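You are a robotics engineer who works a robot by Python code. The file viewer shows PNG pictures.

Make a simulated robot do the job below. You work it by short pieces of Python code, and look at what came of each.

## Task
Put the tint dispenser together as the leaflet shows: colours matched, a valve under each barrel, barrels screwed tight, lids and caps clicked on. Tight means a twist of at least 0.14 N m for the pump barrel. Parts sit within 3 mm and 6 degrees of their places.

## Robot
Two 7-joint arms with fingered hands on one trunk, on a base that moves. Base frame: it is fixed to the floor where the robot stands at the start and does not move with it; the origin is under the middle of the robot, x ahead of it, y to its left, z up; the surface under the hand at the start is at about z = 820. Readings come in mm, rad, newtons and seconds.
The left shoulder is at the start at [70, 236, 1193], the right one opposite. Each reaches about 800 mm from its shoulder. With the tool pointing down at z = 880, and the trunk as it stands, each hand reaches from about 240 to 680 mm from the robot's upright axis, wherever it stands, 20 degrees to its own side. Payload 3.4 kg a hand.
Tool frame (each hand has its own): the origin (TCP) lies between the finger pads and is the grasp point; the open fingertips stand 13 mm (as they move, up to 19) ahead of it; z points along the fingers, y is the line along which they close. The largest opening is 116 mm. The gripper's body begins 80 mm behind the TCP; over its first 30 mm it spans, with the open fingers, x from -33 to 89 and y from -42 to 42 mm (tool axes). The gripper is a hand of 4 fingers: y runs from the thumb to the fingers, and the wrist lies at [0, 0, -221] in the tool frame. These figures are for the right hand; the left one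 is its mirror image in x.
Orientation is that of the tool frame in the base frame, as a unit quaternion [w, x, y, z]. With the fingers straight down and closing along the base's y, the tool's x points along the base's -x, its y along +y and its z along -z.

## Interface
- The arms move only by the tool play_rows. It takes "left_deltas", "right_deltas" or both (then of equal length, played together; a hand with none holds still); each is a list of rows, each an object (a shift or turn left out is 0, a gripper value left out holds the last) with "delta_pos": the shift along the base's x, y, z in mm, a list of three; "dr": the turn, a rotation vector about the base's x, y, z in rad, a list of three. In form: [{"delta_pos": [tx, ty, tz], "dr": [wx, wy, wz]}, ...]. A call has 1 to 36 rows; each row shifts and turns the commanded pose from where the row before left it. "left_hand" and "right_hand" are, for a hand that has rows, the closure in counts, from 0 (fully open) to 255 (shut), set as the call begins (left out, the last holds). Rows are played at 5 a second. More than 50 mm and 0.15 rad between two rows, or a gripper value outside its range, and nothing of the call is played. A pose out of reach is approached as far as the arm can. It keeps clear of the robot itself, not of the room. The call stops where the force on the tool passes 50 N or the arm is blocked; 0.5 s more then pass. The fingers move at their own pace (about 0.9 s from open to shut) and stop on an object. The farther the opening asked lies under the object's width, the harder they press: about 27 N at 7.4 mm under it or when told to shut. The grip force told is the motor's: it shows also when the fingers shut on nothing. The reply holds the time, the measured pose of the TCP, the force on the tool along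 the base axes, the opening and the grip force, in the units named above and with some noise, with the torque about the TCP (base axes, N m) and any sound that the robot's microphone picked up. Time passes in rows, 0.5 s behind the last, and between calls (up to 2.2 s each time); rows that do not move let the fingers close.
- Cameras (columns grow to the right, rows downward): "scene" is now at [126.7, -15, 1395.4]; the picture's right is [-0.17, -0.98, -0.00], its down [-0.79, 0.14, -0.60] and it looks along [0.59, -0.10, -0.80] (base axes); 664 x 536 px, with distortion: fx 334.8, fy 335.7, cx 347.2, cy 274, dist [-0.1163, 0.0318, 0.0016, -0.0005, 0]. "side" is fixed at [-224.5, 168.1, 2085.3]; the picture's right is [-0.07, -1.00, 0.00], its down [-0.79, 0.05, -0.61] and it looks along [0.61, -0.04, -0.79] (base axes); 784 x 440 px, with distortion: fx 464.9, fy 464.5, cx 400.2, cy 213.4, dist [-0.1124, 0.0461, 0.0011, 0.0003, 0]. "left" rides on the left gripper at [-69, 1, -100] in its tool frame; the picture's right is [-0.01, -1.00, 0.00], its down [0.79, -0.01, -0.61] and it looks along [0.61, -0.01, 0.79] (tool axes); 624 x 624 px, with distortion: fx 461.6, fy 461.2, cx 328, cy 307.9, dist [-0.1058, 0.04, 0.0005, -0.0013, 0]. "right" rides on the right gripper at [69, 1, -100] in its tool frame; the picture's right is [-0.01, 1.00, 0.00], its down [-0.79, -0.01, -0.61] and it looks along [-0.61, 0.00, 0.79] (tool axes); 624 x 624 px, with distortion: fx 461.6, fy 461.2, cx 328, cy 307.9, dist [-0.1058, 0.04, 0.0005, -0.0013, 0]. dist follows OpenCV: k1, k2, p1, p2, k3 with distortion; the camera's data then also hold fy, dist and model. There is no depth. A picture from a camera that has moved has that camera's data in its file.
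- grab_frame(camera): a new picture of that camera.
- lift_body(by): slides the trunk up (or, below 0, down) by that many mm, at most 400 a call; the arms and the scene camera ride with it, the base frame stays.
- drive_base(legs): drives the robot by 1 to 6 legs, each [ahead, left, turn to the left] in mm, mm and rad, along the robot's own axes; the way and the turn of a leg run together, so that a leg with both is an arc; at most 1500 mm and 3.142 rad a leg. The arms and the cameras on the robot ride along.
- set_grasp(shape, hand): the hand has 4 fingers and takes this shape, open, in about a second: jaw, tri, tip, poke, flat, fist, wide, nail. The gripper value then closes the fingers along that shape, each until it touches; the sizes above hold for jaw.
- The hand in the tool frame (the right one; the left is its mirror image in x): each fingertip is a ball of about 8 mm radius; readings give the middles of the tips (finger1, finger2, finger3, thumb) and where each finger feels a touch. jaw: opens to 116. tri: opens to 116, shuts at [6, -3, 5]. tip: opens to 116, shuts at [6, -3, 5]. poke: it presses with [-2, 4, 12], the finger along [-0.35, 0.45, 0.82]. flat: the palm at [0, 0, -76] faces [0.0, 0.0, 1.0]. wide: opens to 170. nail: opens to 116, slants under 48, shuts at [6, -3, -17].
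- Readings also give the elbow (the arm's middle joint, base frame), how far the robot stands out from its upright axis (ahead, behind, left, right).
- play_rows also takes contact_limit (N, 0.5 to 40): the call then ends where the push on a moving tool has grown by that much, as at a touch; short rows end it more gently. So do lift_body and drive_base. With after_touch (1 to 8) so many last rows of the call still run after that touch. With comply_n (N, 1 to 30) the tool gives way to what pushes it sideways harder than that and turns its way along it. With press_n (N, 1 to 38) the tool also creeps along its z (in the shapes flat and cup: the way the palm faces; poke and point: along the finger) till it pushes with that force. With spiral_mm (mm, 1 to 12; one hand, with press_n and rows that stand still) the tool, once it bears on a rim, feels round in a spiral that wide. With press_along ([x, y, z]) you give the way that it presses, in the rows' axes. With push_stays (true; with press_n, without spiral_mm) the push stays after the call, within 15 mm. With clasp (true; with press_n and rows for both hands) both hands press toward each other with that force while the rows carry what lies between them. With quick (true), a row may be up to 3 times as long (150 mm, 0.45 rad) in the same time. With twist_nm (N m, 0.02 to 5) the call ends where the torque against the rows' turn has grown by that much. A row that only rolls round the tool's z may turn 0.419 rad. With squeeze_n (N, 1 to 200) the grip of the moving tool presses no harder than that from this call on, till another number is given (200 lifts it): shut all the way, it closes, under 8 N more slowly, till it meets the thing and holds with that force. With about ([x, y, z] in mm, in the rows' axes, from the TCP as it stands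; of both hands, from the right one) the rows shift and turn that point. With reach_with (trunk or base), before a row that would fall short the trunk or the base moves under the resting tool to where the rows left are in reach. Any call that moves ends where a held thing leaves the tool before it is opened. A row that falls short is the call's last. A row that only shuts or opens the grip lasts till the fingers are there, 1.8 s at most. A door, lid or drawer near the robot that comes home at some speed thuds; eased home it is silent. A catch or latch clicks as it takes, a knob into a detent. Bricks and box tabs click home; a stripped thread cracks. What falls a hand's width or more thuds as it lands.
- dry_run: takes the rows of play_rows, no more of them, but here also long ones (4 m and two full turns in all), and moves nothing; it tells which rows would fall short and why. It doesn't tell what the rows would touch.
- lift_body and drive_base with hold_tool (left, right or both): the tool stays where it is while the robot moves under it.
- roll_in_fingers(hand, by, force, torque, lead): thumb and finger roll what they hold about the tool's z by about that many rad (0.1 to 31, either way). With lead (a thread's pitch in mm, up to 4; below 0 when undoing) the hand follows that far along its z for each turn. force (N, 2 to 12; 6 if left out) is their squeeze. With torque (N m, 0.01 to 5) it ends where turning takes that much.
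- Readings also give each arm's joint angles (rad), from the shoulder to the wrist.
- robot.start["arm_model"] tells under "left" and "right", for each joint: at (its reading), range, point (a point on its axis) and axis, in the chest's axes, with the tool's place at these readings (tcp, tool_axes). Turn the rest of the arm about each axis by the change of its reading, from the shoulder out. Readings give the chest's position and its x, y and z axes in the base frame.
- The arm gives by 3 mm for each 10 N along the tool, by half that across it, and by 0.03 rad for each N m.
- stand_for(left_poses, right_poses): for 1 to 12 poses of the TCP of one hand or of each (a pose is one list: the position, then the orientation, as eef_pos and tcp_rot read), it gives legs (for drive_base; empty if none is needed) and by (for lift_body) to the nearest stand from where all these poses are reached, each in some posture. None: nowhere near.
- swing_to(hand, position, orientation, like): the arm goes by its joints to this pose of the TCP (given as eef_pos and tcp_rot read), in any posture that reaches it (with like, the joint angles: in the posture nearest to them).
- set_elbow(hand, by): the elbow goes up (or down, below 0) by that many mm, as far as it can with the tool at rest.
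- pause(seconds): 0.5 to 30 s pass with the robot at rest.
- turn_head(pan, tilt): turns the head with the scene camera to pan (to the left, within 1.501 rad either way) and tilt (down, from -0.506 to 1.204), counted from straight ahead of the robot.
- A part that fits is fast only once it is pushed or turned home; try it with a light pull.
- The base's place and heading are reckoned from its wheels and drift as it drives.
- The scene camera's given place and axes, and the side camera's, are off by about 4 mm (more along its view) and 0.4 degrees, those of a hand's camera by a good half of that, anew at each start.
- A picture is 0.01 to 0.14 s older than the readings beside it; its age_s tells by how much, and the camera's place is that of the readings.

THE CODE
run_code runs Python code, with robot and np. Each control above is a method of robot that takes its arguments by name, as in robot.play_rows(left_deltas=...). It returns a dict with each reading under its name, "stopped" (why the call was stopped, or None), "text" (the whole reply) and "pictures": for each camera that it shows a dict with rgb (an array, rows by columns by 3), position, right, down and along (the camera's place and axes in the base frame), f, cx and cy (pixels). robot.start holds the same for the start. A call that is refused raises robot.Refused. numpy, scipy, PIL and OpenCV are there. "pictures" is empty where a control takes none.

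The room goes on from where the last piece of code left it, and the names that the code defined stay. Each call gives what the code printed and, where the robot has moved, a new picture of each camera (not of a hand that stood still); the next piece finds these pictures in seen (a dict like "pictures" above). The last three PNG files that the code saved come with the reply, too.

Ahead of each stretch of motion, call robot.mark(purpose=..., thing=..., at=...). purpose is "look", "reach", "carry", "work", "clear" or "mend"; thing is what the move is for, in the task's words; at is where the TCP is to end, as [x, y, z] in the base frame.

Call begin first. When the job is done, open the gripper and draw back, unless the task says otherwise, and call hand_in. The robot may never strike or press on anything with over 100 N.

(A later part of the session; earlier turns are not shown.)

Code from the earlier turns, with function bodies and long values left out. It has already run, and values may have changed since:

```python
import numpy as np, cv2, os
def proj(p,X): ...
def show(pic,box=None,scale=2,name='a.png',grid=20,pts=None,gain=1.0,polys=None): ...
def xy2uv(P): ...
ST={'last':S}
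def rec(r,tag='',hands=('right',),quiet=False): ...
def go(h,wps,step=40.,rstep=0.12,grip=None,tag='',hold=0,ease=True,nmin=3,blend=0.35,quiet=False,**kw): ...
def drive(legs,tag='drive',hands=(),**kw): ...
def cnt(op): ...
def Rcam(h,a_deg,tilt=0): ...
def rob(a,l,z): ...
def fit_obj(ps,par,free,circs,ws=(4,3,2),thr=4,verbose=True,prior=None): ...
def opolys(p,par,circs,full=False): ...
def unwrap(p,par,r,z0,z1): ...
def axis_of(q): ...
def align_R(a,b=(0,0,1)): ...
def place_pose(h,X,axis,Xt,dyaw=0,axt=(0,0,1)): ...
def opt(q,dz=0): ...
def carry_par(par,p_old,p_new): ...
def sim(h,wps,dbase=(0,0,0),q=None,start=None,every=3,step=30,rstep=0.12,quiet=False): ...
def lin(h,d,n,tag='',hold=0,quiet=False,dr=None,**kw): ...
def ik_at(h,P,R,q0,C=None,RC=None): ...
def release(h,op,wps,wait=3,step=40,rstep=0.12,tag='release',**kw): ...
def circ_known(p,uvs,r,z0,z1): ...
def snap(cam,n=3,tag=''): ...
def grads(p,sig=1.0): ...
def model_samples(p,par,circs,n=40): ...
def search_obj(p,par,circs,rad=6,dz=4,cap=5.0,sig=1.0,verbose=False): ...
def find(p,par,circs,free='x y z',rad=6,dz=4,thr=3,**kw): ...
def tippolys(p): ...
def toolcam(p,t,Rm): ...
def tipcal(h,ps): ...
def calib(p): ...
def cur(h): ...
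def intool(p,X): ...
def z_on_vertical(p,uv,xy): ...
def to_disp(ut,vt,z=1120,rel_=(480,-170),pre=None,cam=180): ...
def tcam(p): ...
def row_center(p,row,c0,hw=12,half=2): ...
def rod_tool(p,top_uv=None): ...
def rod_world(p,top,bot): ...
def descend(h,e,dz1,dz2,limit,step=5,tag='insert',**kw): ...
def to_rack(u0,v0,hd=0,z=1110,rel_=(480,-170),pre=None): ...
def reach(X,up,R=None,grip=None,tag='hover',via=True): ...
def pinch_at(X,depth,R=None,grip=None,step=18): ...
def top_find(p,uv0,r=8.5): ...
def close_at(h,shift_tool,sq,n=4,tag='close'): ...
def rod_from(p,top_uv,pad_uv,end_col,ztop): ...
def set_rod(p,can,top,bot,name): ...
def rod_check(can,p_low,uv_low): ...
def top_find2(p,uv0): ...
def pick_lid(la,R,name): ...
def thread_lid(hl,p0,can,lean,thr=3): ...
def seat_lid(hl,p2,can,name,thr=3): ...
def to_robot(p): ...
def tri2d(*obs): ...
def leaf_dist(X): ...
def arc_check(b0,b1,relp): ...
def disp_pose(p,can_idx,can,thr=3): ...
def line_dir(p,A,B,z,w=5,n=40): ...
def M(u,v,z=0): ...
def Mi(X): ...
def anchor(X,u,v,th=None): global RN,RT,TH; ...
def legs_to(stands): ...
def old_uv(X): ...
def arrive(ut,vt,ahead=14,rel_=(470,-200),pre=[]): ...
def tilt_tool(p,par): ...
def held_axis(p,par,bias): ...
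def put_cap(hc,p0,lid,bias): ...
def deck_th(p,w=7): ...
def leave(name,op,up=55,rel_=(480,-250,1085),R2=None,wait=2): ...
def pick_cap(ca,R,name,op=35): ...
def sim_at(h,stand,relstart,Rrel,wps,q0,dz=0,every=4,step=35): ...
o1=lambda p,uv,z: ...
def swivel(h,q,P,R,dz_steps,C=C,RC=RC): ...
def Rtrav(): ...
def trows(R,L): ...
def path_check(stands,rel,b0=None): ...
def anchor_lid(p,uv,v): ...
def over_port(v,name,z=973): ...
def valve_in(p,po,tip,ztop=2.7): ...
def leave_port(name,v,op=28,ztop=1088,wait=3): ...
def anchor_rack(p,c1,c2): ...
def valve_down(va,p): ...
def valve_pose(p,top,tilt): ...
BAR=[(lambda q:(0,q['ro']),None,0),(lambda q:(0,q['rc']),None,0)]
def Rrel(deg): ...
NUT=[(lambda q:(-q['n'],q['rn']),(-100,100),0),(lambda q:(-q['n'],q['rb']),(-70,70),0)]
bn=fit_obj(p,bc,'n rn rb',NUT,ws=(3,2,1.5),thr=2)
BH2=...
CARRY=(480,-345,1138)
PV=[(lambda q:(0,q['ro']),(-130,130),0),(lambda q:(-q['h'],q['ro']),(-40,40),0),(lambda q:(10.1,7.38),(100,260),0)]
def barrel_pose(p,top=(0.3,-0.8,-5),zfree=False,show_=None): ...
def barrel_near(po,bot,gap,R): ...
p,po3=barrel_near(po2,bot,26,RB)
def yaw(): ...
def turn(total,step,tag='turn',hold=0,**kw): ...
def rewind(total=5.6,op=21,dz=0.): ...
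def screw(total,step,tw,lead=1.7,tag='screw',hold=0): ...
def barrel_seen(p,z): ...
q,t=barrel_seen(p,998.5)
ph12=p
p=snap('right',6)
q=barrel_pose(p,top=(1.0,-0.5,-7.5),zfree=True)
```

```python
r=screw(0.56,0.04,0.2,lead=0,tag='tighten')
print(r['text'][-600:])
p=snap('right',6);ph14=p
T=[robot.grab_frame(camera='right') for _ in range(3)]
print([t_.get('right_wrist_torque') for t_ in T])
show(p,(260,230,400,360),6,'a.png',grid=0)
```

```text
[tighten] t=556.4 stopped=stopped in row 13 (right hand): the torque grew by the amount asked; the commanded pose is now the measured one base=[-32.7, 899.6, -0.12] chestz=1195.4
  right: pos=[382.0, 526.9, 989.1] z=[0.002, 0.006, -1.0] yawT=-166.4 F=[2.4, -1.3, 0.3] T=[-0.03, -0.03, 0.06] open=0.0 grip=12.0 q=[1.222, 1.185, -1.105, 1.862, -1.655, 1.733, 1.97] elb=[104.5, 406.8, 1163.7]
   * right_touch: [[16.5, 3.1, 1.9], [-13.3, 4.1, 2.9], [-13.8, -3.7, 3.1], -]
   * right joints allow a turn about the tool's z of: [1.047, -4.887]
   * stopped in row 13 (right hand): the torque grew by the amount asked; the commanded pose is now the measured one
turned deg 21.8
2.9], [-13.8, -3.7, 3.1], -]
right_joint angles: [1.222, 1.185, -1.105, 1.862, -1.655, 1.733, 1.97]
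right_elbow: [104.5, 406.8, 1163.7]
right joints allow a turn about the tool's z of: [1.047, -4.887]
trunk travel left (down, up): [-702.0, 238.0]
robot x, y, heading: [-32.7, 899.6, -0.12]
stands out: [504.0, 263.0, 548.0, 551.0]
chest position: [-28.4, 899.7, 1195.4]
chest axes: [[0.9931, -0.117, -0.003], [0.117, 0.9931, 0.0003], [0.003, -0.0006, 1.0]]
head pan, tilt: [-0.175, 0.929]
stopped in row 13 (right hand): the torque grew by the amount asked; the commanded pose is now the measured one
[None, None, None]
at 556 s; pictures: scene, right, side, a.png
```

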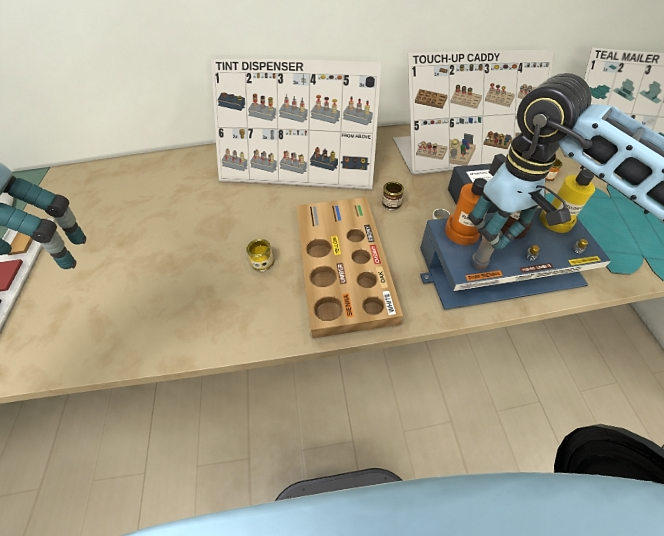

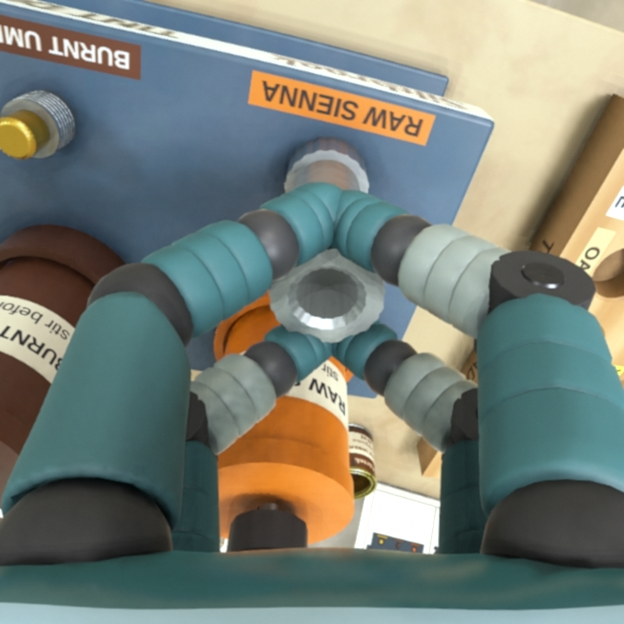

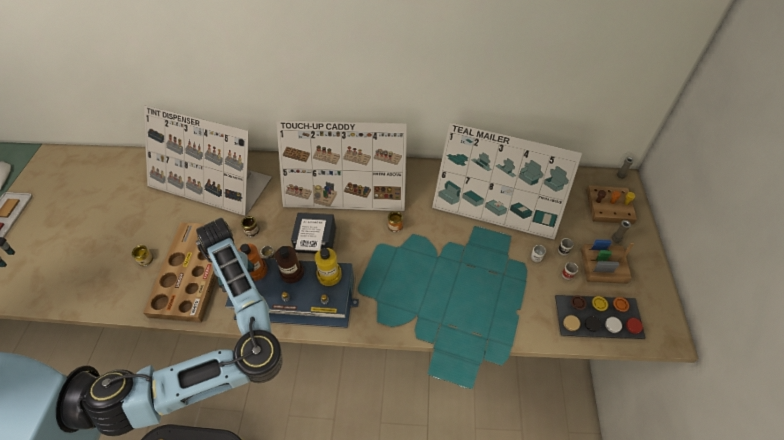

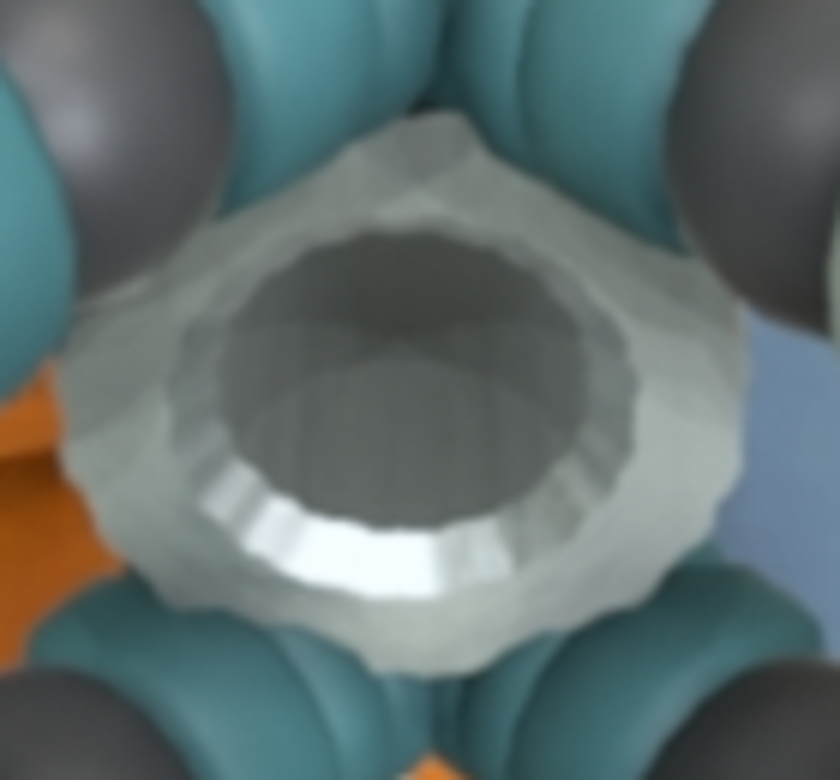

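```python
def hold_twist(a,n=2,reads=2):
    r=rec(robot.play_rows(right_deltas=[{'dr':[0,0,-a/n]}]*n+[{'delta_pos':[0,0,0]}]),'twist')
    T=[r['right_wrist_torque'][2]]
    for _ in range(reads):
        r=rec(robot.pause(seconds=0.5),'hold',quiet=True);T.append(r['right_wrist_torque'][2])
    print('Tz',T,'mean',round(float(np.mean(T)),3),[l for l in r['text'].split('\n') if 'mean' in l or 'heard' in l]);return T
T=hold_twist(0.05)
```

```text
[twist] t=557.3 stopped=None base=[-32.6, 899.6, -0.12] chestz=1195.4
  right: pos=[382.9, 528.1, 990.6] z=[0.002, 0.008, -1.0] yawT=-169.0 F=[3.8, -1.2, 0.9] T=[-0.03, -0.05, 0.27] open=0.0 grip=12.2 q=[1.22, 1.187, -1.103, 1.862, -1.655, 1.733, 2.014] elb=[104.5, 406.8, 1163.7]
   * right_touch: [[14.6, 3.3, 2.8], [-13.5, 4.4, 3.4], [-14.2, -3.6, 4.0], -]
   * right joints allow a turn about the tool's z of: [0.873, -4.887]
Tz [0.27, 0.25, 0.21] mean 0.243 ['left_mean force: [0.21, 0.02, 0.17]', 'right_mean force: [3.05, -1.0, -0.18]']
at 558 s; pictures: scene, side
```

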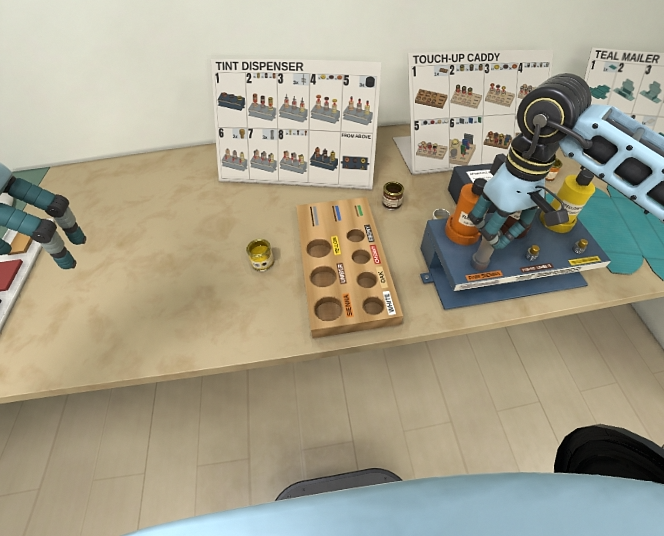

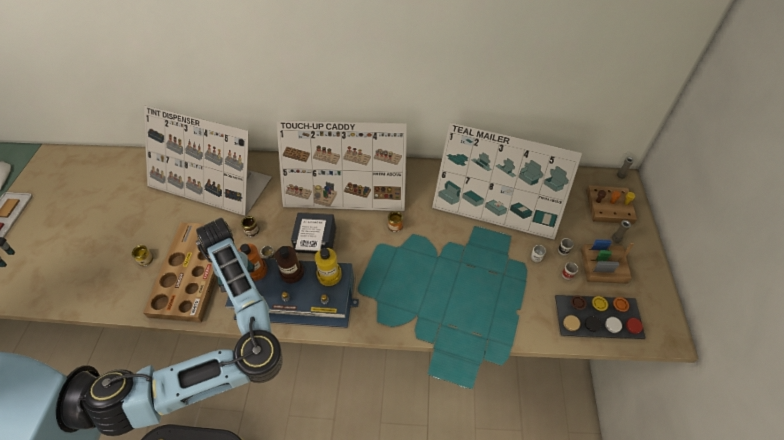

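```python
anchor(opt(q) if False else opt(po3),328,605)
TRB=(532,-415,1095)
P,R=cur('right')
wps=[(P+[0,0,30],R),(P+[0,0,80],Rcam('right',205)),((P+rob(*TRB))/2*[1,1,0]+[0,0,1092],Rcam('right',260)),(rob(*TRB),Rrel(315))]
robot.mark(purpose='clear',thing='barrel 1',at=[float(x) for x in rob(*TRB)])
release('right',24,wps,wait=3,step=38,rstep=0.145)
s=snap('scene',5);show(s,(440,190,610,310),7,'b.png',grid=0)
ST['thing']='barrel 2'
robot.mark(purpose='reach',thing='barrel 2',at=[float(x) for x in M(658,-532,902)])
drive(legs_to([(120,-110,0)]),hands=('right',))
p=snap('right',5);pi1=p
print(Mi(cur('right')[0]))
show(p,(0,0,624,300),2.2,'a.png',grid=20,pts=proj(p,np.array([M(660,-460,906),M(658.5,-531.8,906)])))
```

```text
anchor shift [ 0.6 -0.3  0. ] TH -0.1148
[release] t=564.0 stopped=None base=[-32.7, 899.6, -0.12] chestz=1196.8
  right: pos=[446.2, 422.8, 1094.6] z=[0.003, 0.005, -1.0] yawT=-45.6 F=[0.7, -0.4, 0.1] T=[0.02, 0.02, 0.01] open=23.3 grip=0.0 q=[1.576, 0.988, -1.171, 1.22, -1.71, 1.946, -0.571] elb=[158.4, 424.2, 1207.1]
   * right joints allow a turn about the tool's z of: [3.491, -2.443]
[drive] t=569.8 stopped=None base=[92.9, -173.7, -0.118] chestz=1197.8
  right: pos=[568.8, -649.5, 1095.1] z=[-0.0, 0.004, -1.0] yawT=-45.8 F=[-0.3, -0.3, 0.3] T=[-0.03, 0.01, -0.02] open=23.3 grip=0.1 q=[1.578, 0.986, -1.171, 1.216, -1.71, 1.948, -0.572] elb=[281.9, -645.0, 1208.9]
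[ 647.6 -542.5 1095.6]
at 570 s; pictures: scene, right, left, side, b.png, a.png
```

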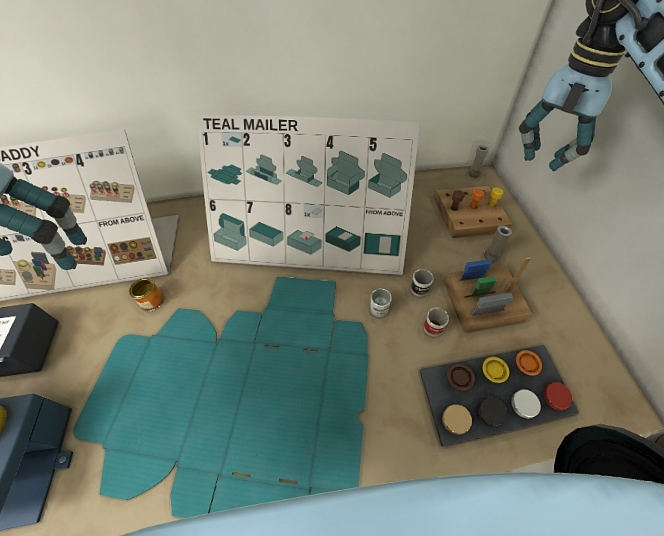

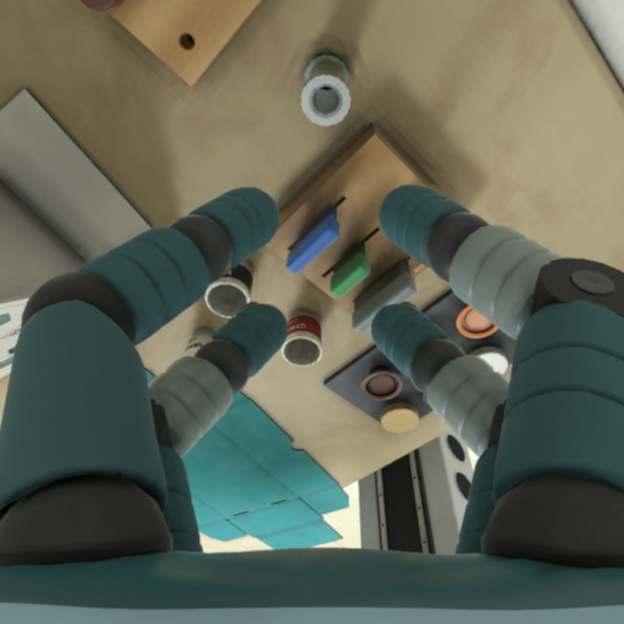

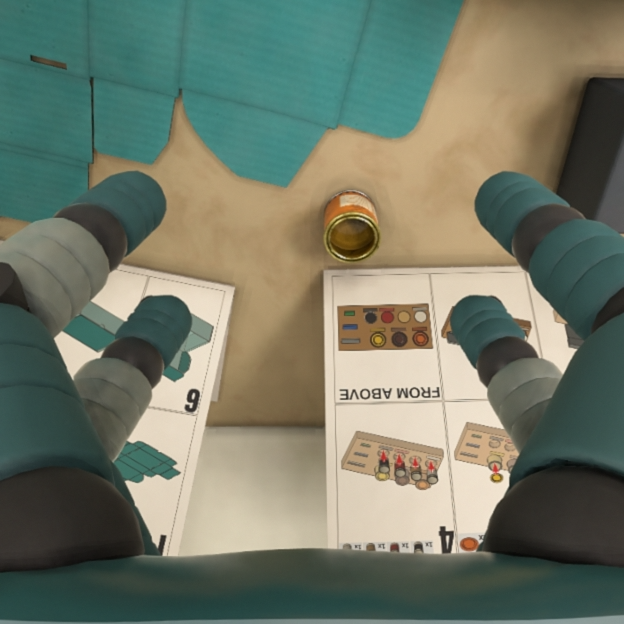

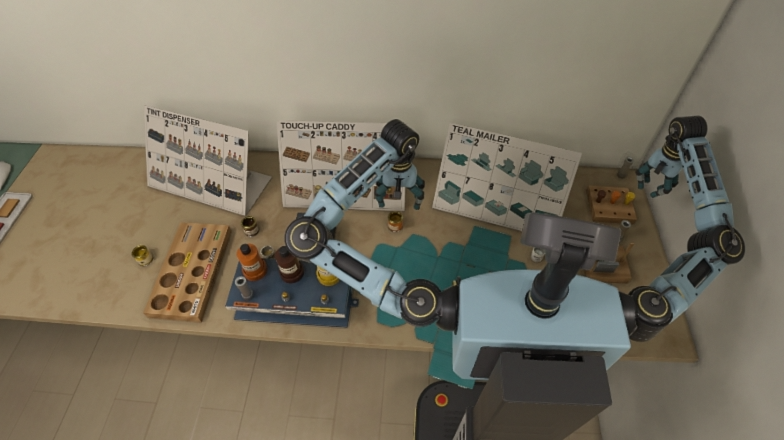

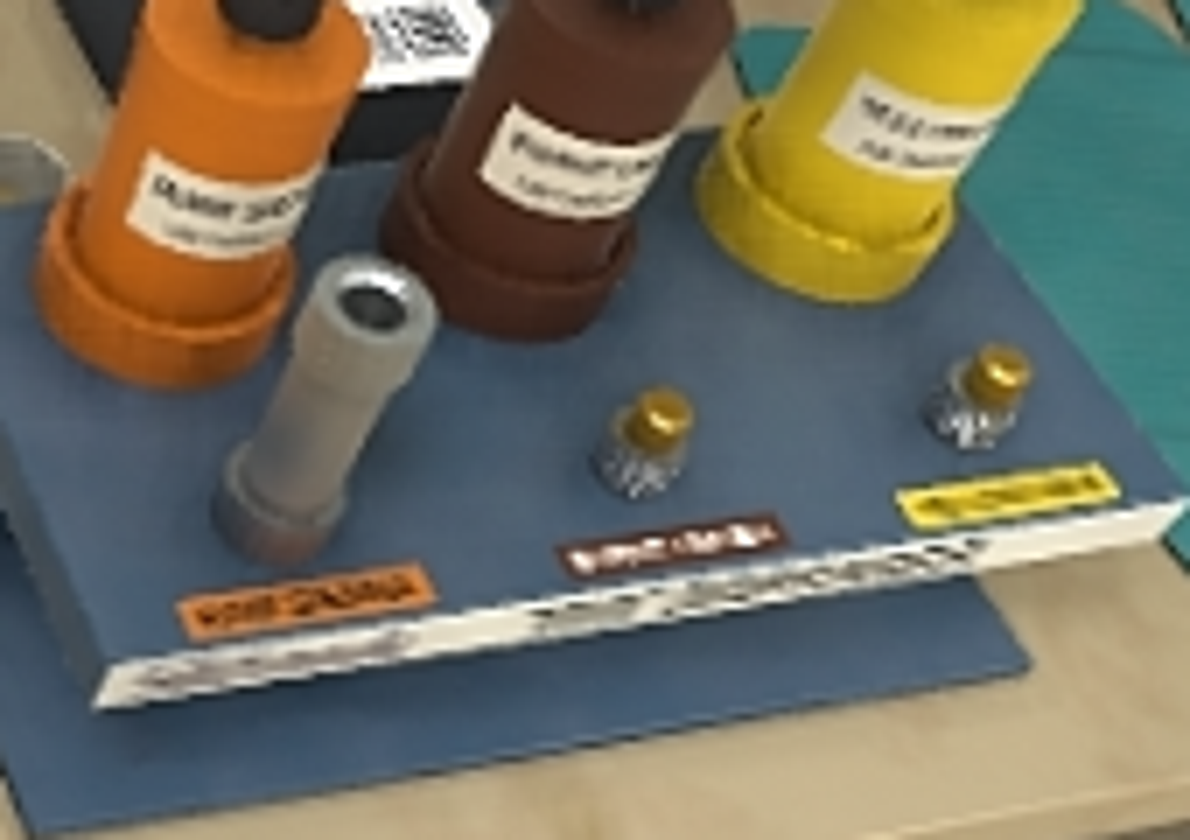

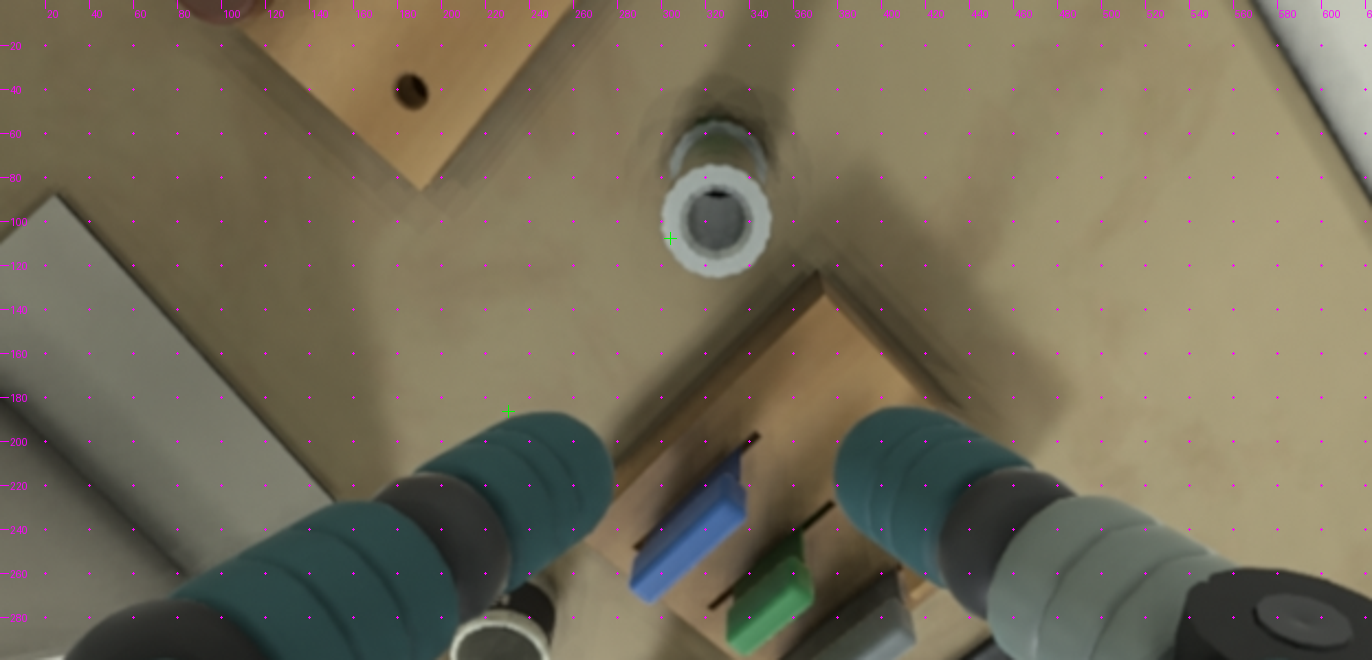

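```python
X=o1(p,(324.5,99.5),906)
ba=find(p,dict(bn,x=X[0],y=X[1],z=906.,ax=0.,ay=0.),BAR,free='x y',rad=3);print(Mi(opt(ba)))
anchor(opt(ba),658.5,-531.8)
RB=Rcam('right',25)
Ph=opt(ba)+[0,0,28]
wps=[(Ph+[0,0,60],Rcam('right',10)),(Ph,RB)]
o=sim('right',wps,quiet=True);print(np.round(o[-1][0],2),o[-1][2],min(Mi(x[1][3])[1] for x in o))
go('right',wps,step=35,rstep=0.145,grip=cnt(28),tag='hover')
p=snap('right',6);pi2=p
bb=find(p,dict(ba,z=906.3),BAR,free='x y',rad=4);t=intool(p,opt(bb));print(t,Mi(opt(bb)))
if np.abs(t[:2]).max()<5:
    tg=opt(bb)-[0,0,4.5]
    go('right',[(tg+[0,0,15],RB),(tg,RB)],step=15,tag='down')
    p=snap('right',6);pi3=p
    bc=find(p,bb,BAR,free='x y z',rad=3,dz=2);bc=fit_obj(p,bc,'x y z',BAR+NUT,ws=(2,1.5),thr=2);t=intool(p,opt(bc));print(t,Mi(opt(bc)))
    show(p,(220,100,440,360),4,'a.png',grid=0,polys=opolys(p,bc,BAR+NUT))
```

```text
{'ro': 14.85, 'rc': 9.93, 'k': 17.0, 'n': 66.69, 'rn': 15.71, 'rb': 12.37, 'H': 85.0, 'x': 573.21, 'y': -651.99, 'z': 906.0, 'ax': 0.0, 'ay': 0.0} n 80 inl 80 med 0.11
[ 652.1 -543.6  906. ]
anchor shift [ -6.4 -11.8   0. ] TH -0.1148
[ 1.3  1.  -1.3  1.2 -1.7  1.6 -1.8] 0.0006198743814548728 -564.7493614436212
[hover] t=572.5 stopped=None base=[92.9, -173.7, -0.118] chestz=1196.0
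  right: pos=[572.5, -653.3, 934.0] z=[-0.003, 0.004, -1.0] yawT=25.1 F=[0.4, 0.3, -0.3] T=[0.0, 0.01, 0.0] open=26.4 grip=0.1 q=[1.283, 1.037, -1.269, 1.272, -1.724, 1.581, -1.801] elb=[264.1, -652.5, 1159.4]
   * right joints allow a turn about the tool's z of: [4.712, -1.222]
{'ro': 14.85, 'rc': 9.93, 'k': 17.0, 'n': 66.69, 'rn': 15.71, 'rb': 12.37, 'H': 85.0, 'x': 573.73, 'y': -651.78, 'z': 906.3, 'ax': 0.0, 'ay': 0.0} n 82 inl 64 med 0.4
[ 1.8 -1.1 27.8] [ 659.  -531.5  906.3]
[down] t=574.1 stopped=None base=[92.9, -173.7, -0.118] chestz=1196.0
  right: pos=[574.5, -650.1, 899.8] z=[0.004, -0.001, -1.0] yawT=25.2 F=[-0.4, -1.3, -0.5] T=[-0.01, -0.01, -0.01] open=26.4 grip=0.2 q=[1.227, 1.019, -1.285, 1.253, -1.738, 1.501, -1.801] elb=[267.5, -648.5, 1148.3]
   * right joints allow a turn about the tool's z of: [4.712, -1.222]
{'ro': 14.85, 'rc': 9.93, 'k': 17.0, 'n': 66.69, 'rn': 15.71, 'rb': 12.37, 'H': 85.0, 'x': 574.91, 'y': -651.65, 'z': 906.42, 'ax': 0.0, 'ay': 0.0} n 92 inl 69 med 0.37
{'ro': 14.85, 'rc': 9.93, 'k': 17.0, 'n': 66.69, 'rn': 15.71, 'rb': 12.37, 'H': 85.0, 'x': 575.08, 'y': -651.64, 'z': 906.63, 'ax': 0.0, 'ay': 0.0} n 173 inl 139 med 0.38
[-0.1  0.2 -6.1] [ 660.3 -531.2  906.6]
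at 574 s; pictures: scene, right, side, a.png
```

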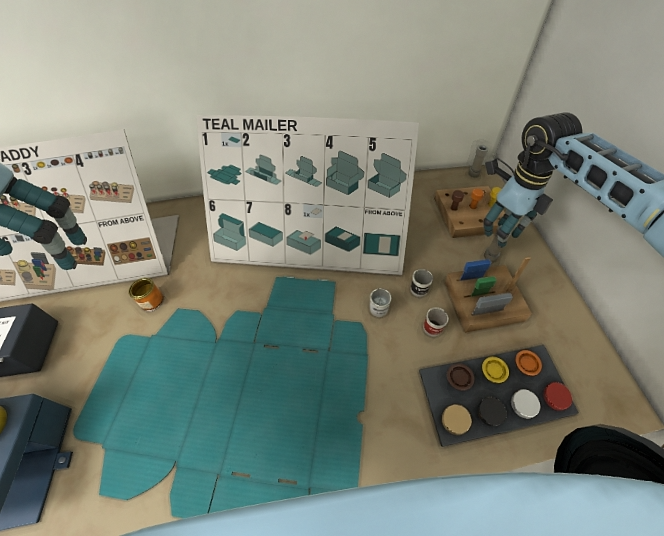

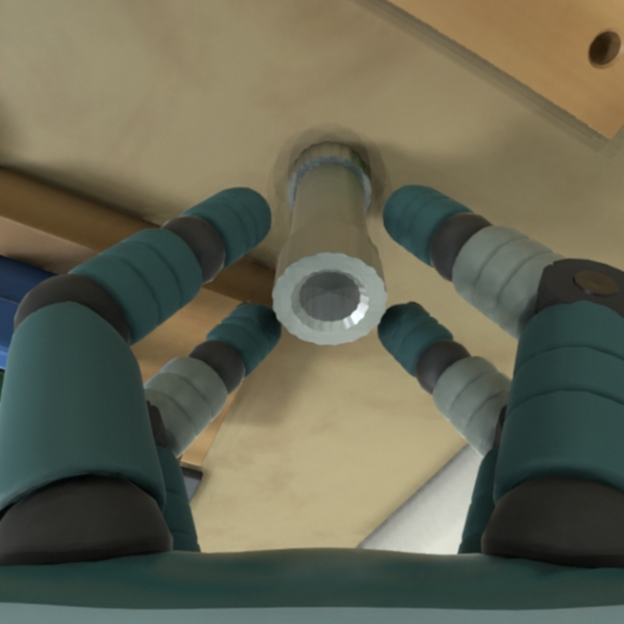

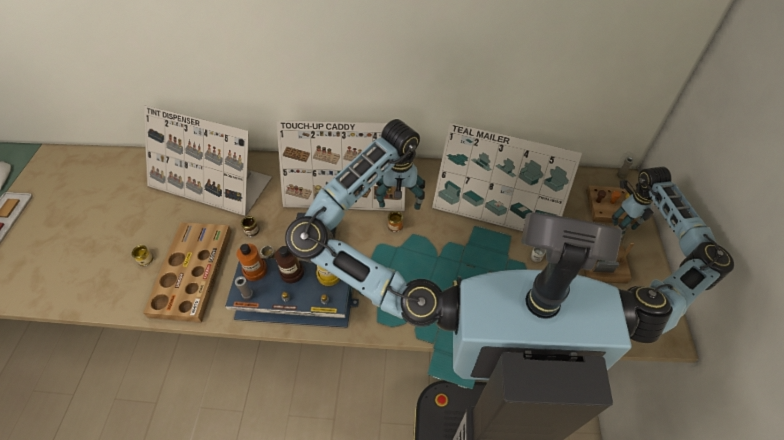

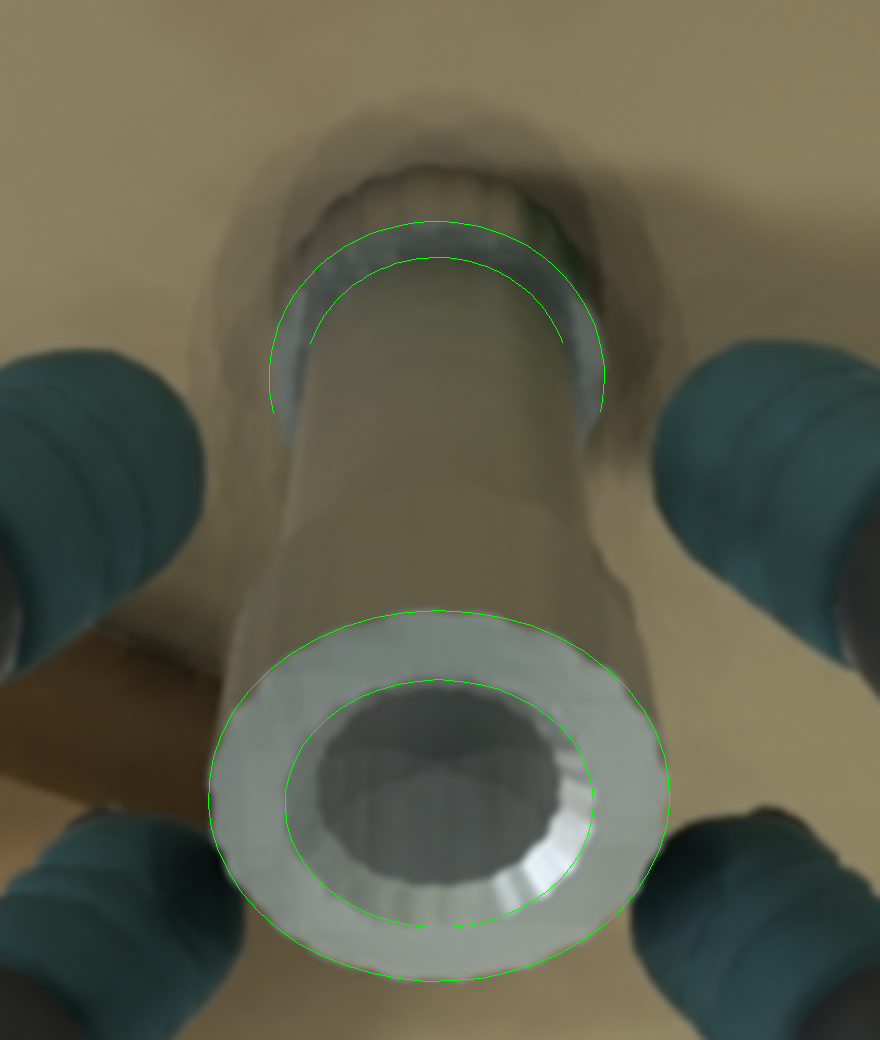

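```python
r=close_at('right',(-0.5,0.3,-1),13,n=5)
tc=r.get('right_touch');print(r.get('right_fingertips'))
if tc and sum(x is not None for x in tc)>=3:
    robot.mark(purpose='carry',thing='barrel 2',at=[float(x) for x in M(328,495,1000)])
    P,R=cur('right')
    go('right',[(P+[0,0,50],R),(P+[0,0,150],Rcam('right',55)),(rob(*CARRY),Rrel(92))],step=32,rstep=0.13,tag='up')
    p=snap('right',6);pi4=p
    bq=barrel_pose(p,top=(1.0,-0.5,-7),zfree=True)
```

```text
[close] t=575.8 stopped=None base=[92.9, -173.7, -0.118] chestz=1196.0
  right: pos=[573.9, -651.0, 901.3] z=[0.004, -0.001, -1.0] yawT=25.2 F=[0.3, -0.1, -0.5] T=[0.0, -0.07, 0.01] open=1.8 grip=13.2 q=[1.227, 1.023, -1.285, 1.257, -1.738, 1.501, -1.801] elb=[268.0, -650.6, 1145.3]
   * left_mean force: [0.1, 0.05, -0.01]
   * right_mean force: [0.15, 0.09, 0.15]
   * right_touch: [[16.4, 2.2, 1.8], [-14.3, 7.1, 2.6], [-15.9, -3.8, 3.5], -]
   * right joints allow a turn about the tool's z of: [4.712, -1.222]
[[19.4, 2.4, 3.4], [-19.4, 8.6, 3.0], [-19.5, -6.8, 3.8], [18.6, -2.7, 1.7]]
[up] t=579.0 stopped=None base=[92.9, -173.7, -0.118] chestz=1194.8
  right: pos=[529.1, -573.5, 1139.1] z=[0.006, -0.0, -1.0] yawT=91.5 F=[0.7, -0.9, -0.7] T=[-0.04, 0.03, 0.03] open=0.0 grip=12.6 q=[1.81, 1.063, -1.374, 1.552, -1.457, 1.972, -2.649] elb=[259.7, -656.7, 1236.7]
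   * right_touch: [[15.0, 2.8, 2.2], [-16.0, 0.0, 2.2], [-15.3, -0.7, 2.2], [16.1, -1.3, 1.3]]
   * right joints allow a turn about the tool's z of: [5.585, -0.349]
barrel top [ 2.4 -0.7 -8.1] bottom [ 0.9  2.4 76.8] score 56
at 579 s; pictures: scene, right, side
```

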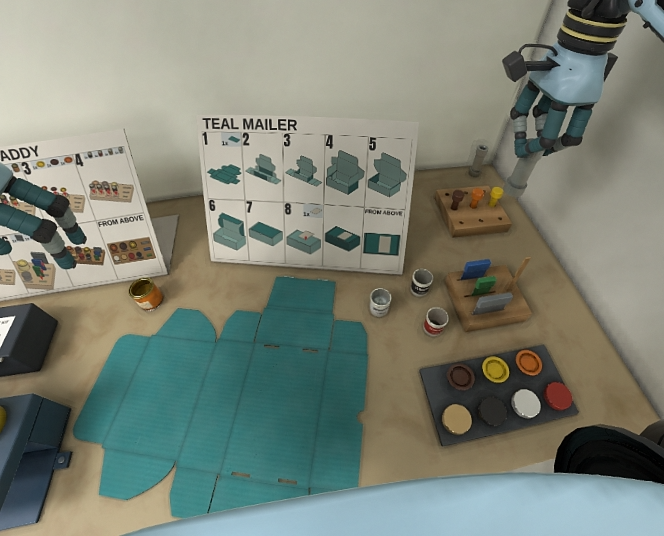

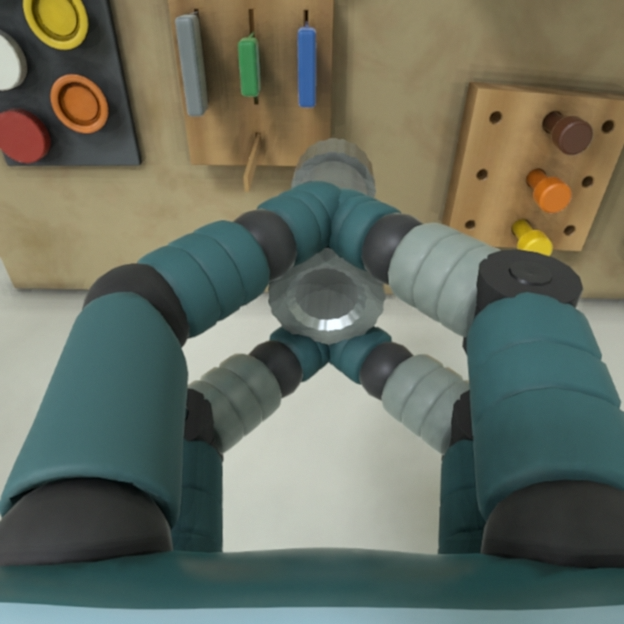

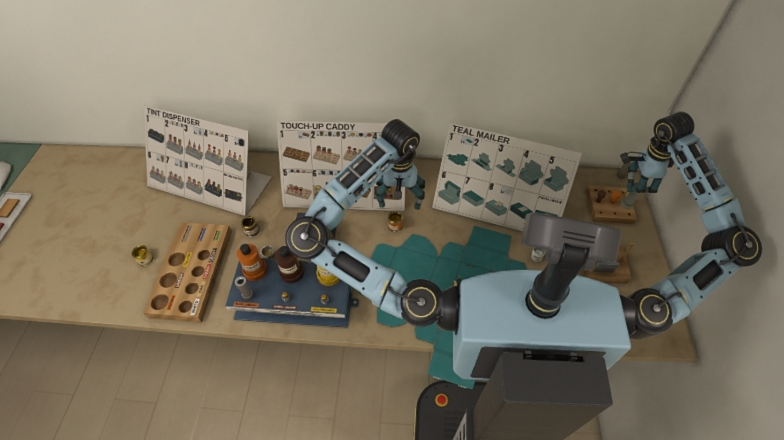

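```python
drive(legs_to([(-128,822,0)]),hands=('right',))
p=snap('right',5);pj1=p
print(Mi(cur('right')[0]))
bq=barrel_pose(p,top=(1.8,-0.6,-7.5),zfree=True)
show(p,(100,0,524,380),2.5,'a.png',grid=20,pts=proj(p,np.array([M(328,v,937) for v in(385,495,605)])),polys=opolys(p,bq,BH2))
```

```text
[drive] t=584.5 stopped=None base=[-56.7, 791.3, -0.115] chestz=1194.6
  right: pos=[380.6, 391.4, 1138.5] z=[0.004, 0.001, -1.0] yawT=91.8 F=[0.2, -0.2, -0.9] T=[-0.04, -0.03, -0.02] open=0.0 grip=12.6 q=[1.808, 1.063, -1.372, 1.552, -1.456, 1.97, -2.648] elb=[112.0, 307.2, 1239.5]
   * right_touch: [[16.0, 2.9, 5.0], [-15.9, 0.0, 2.4], [-16.2, -2.2, 3.6], [15.7, -1.7, 0.8]]
[ 347.9  482.6 1138.2]
barrel top [ 1.5 -1.1 -6.1] bottom [ 2.8  3.2 78.8] score 62
at 585 s; pictures: scene, right, left, side, a.png
```

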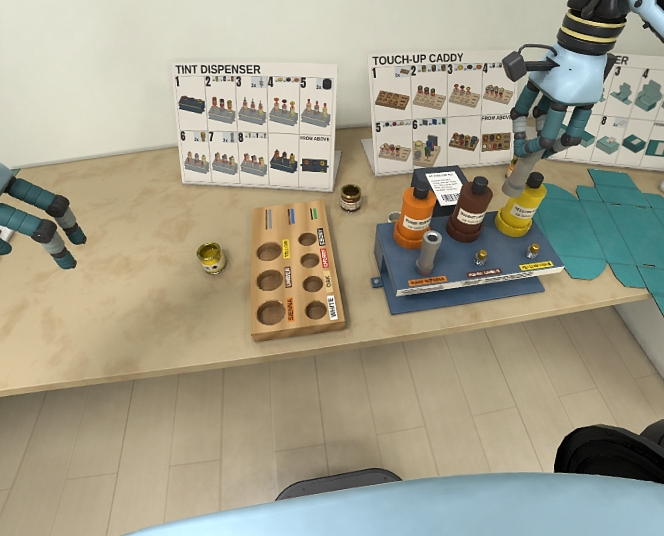

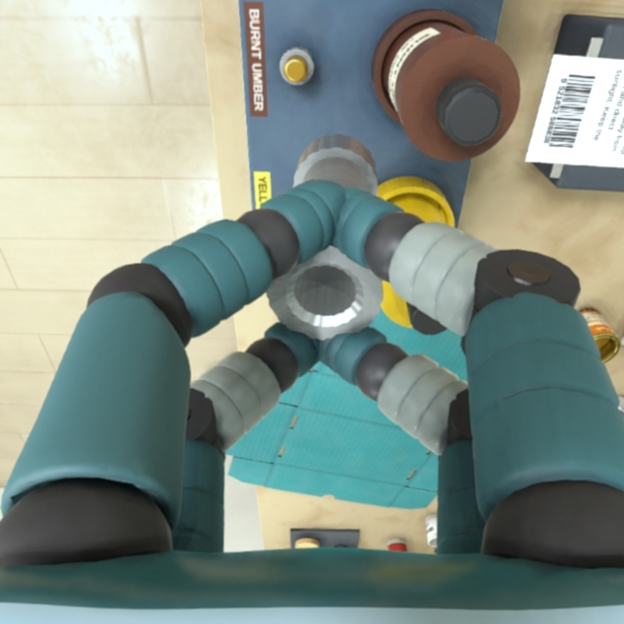

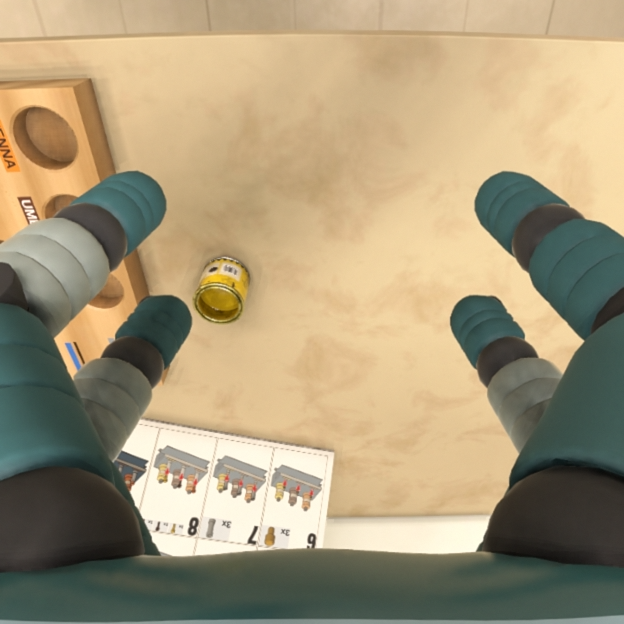

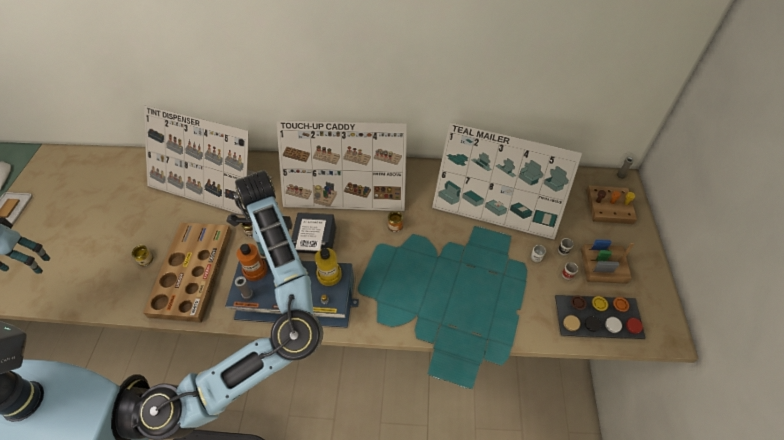

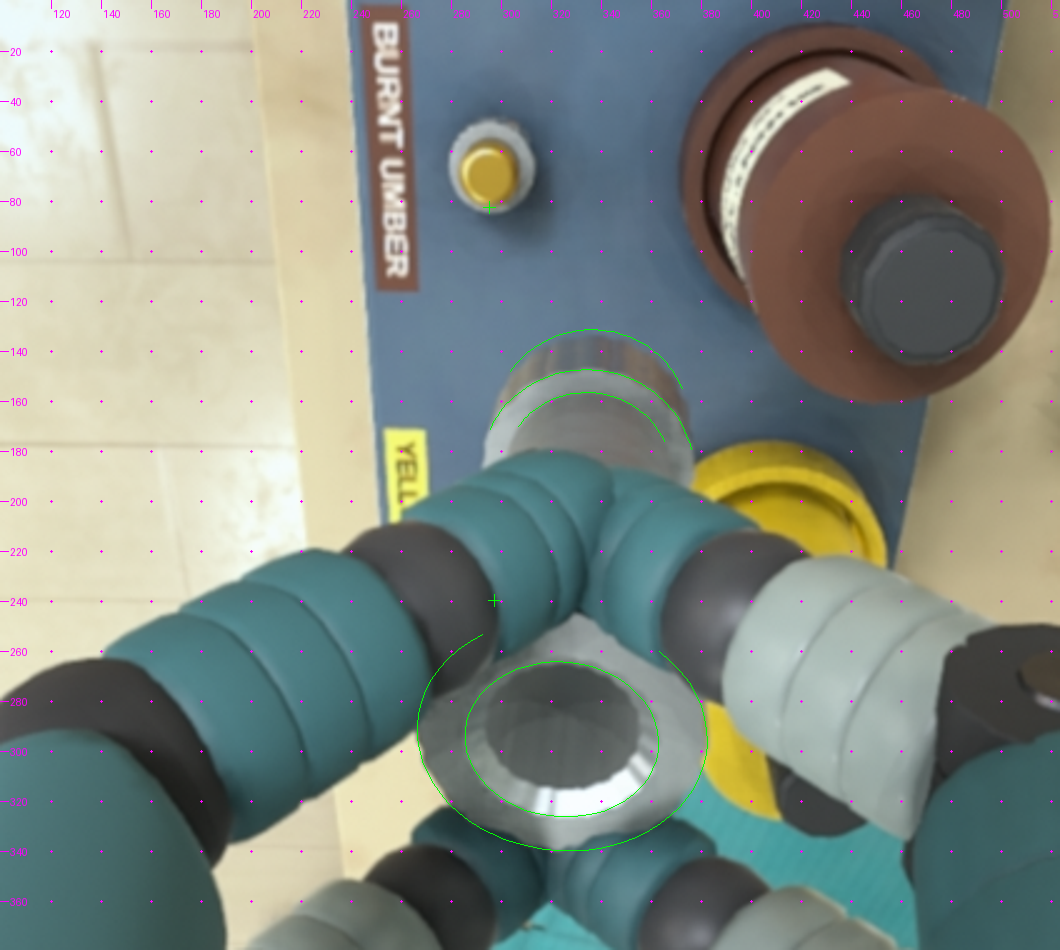

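```python
X=o1(p,(296,65.5),925.5)
po=find(p,dict(x=X[0],y=X[1],z=925.5,ro=10.65,h=13.),[(lambda q:(0,q['ro']),None,0)],free='x y',rad=3);print(Mi(opt(po)))
anchor(opt(po),328,495)
RB=Rcam('right',98);bot=intool(p,opt(bq,-85))
Pt=opt(po)+[0,0,45]-RB@bot
robot.mark(purpose='carry',thing='barrel 2',at=[float(x) for x in Pt-[0,0,54]])
go('right',[(Pt+[0,0,45],RB),(Pt,RB)],step=25,tag='over port')
p=snap('right',6);pj2=p
po2=find(p,po,[(PV[0][0],(-100,100),0),PV[1]],free='x y',rad=3);print(Mi(opt(po2)),intool(p,opt(po2)))
bq=barrel_pose(p,top=(1.6,-1,-6.5),zfree=True);print('bottom-port',xy2uv(opt(bq,-85)-opt(po2)),'axis',np.round(axis_of(bq),3).tolist())
show(p,(250,90,410,360),4,'a.png',grid=0,polys=opolys(p,bq,BH2)+opolys(p,po2,PV[:2]))
```

```text
{'x': 363.38, 'y': 413.12, 'z': 925.5, 'ro': 10.65, 'h': 13.0} n 48 inl 48 med 0.11
[328.  502.3 925.5]
anchor shift [0.  7.3 0. ] TH -0.1148
[over port] t=586.5 stopped=None base=[-56.7, 791.3, -0.115] chestz=1194.6
  right: pos=[360.6, 410.2, 1050.3] z=[-0.004, -0.001, -1.0] yawT=98.0 F=[-0.1, -1.3, -1.5] T=[0.01, 0.06, -0.02] open=0.0 grip=12.7 q=[1.634, 1.189, -1.414, 1.801, -1.497, 1.778, -2.66] elb=[87.4, 290.1, 1205.7]
   * right_touch: [[14.9, 3.2, 4.9], [-15.1, -0.7, 1.5], [-15.5, -2.2, 4.5], [15.5, -2.4, 1.0]]
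   * right joints allow a turn about the tool's z of: [5.585, -0.349]
{'x': 363.57, 'y': 412.48, 'z': 925.5, 'ro': 10.65, 'h': 13.0} n 89 inl 66 med 0.3
[328.3 494.4 925.5] [  3.2   4.  124.8]
barrel top [ 2.3 -1.  -6.7] bottom [ 2.8  3.3 78.1] score 70
bottom-port [-0.5 -0.4 46.6] axis [-0.046, -0.006, 0.999]
at 586 s; pictures: scene, right, side, a.png
```

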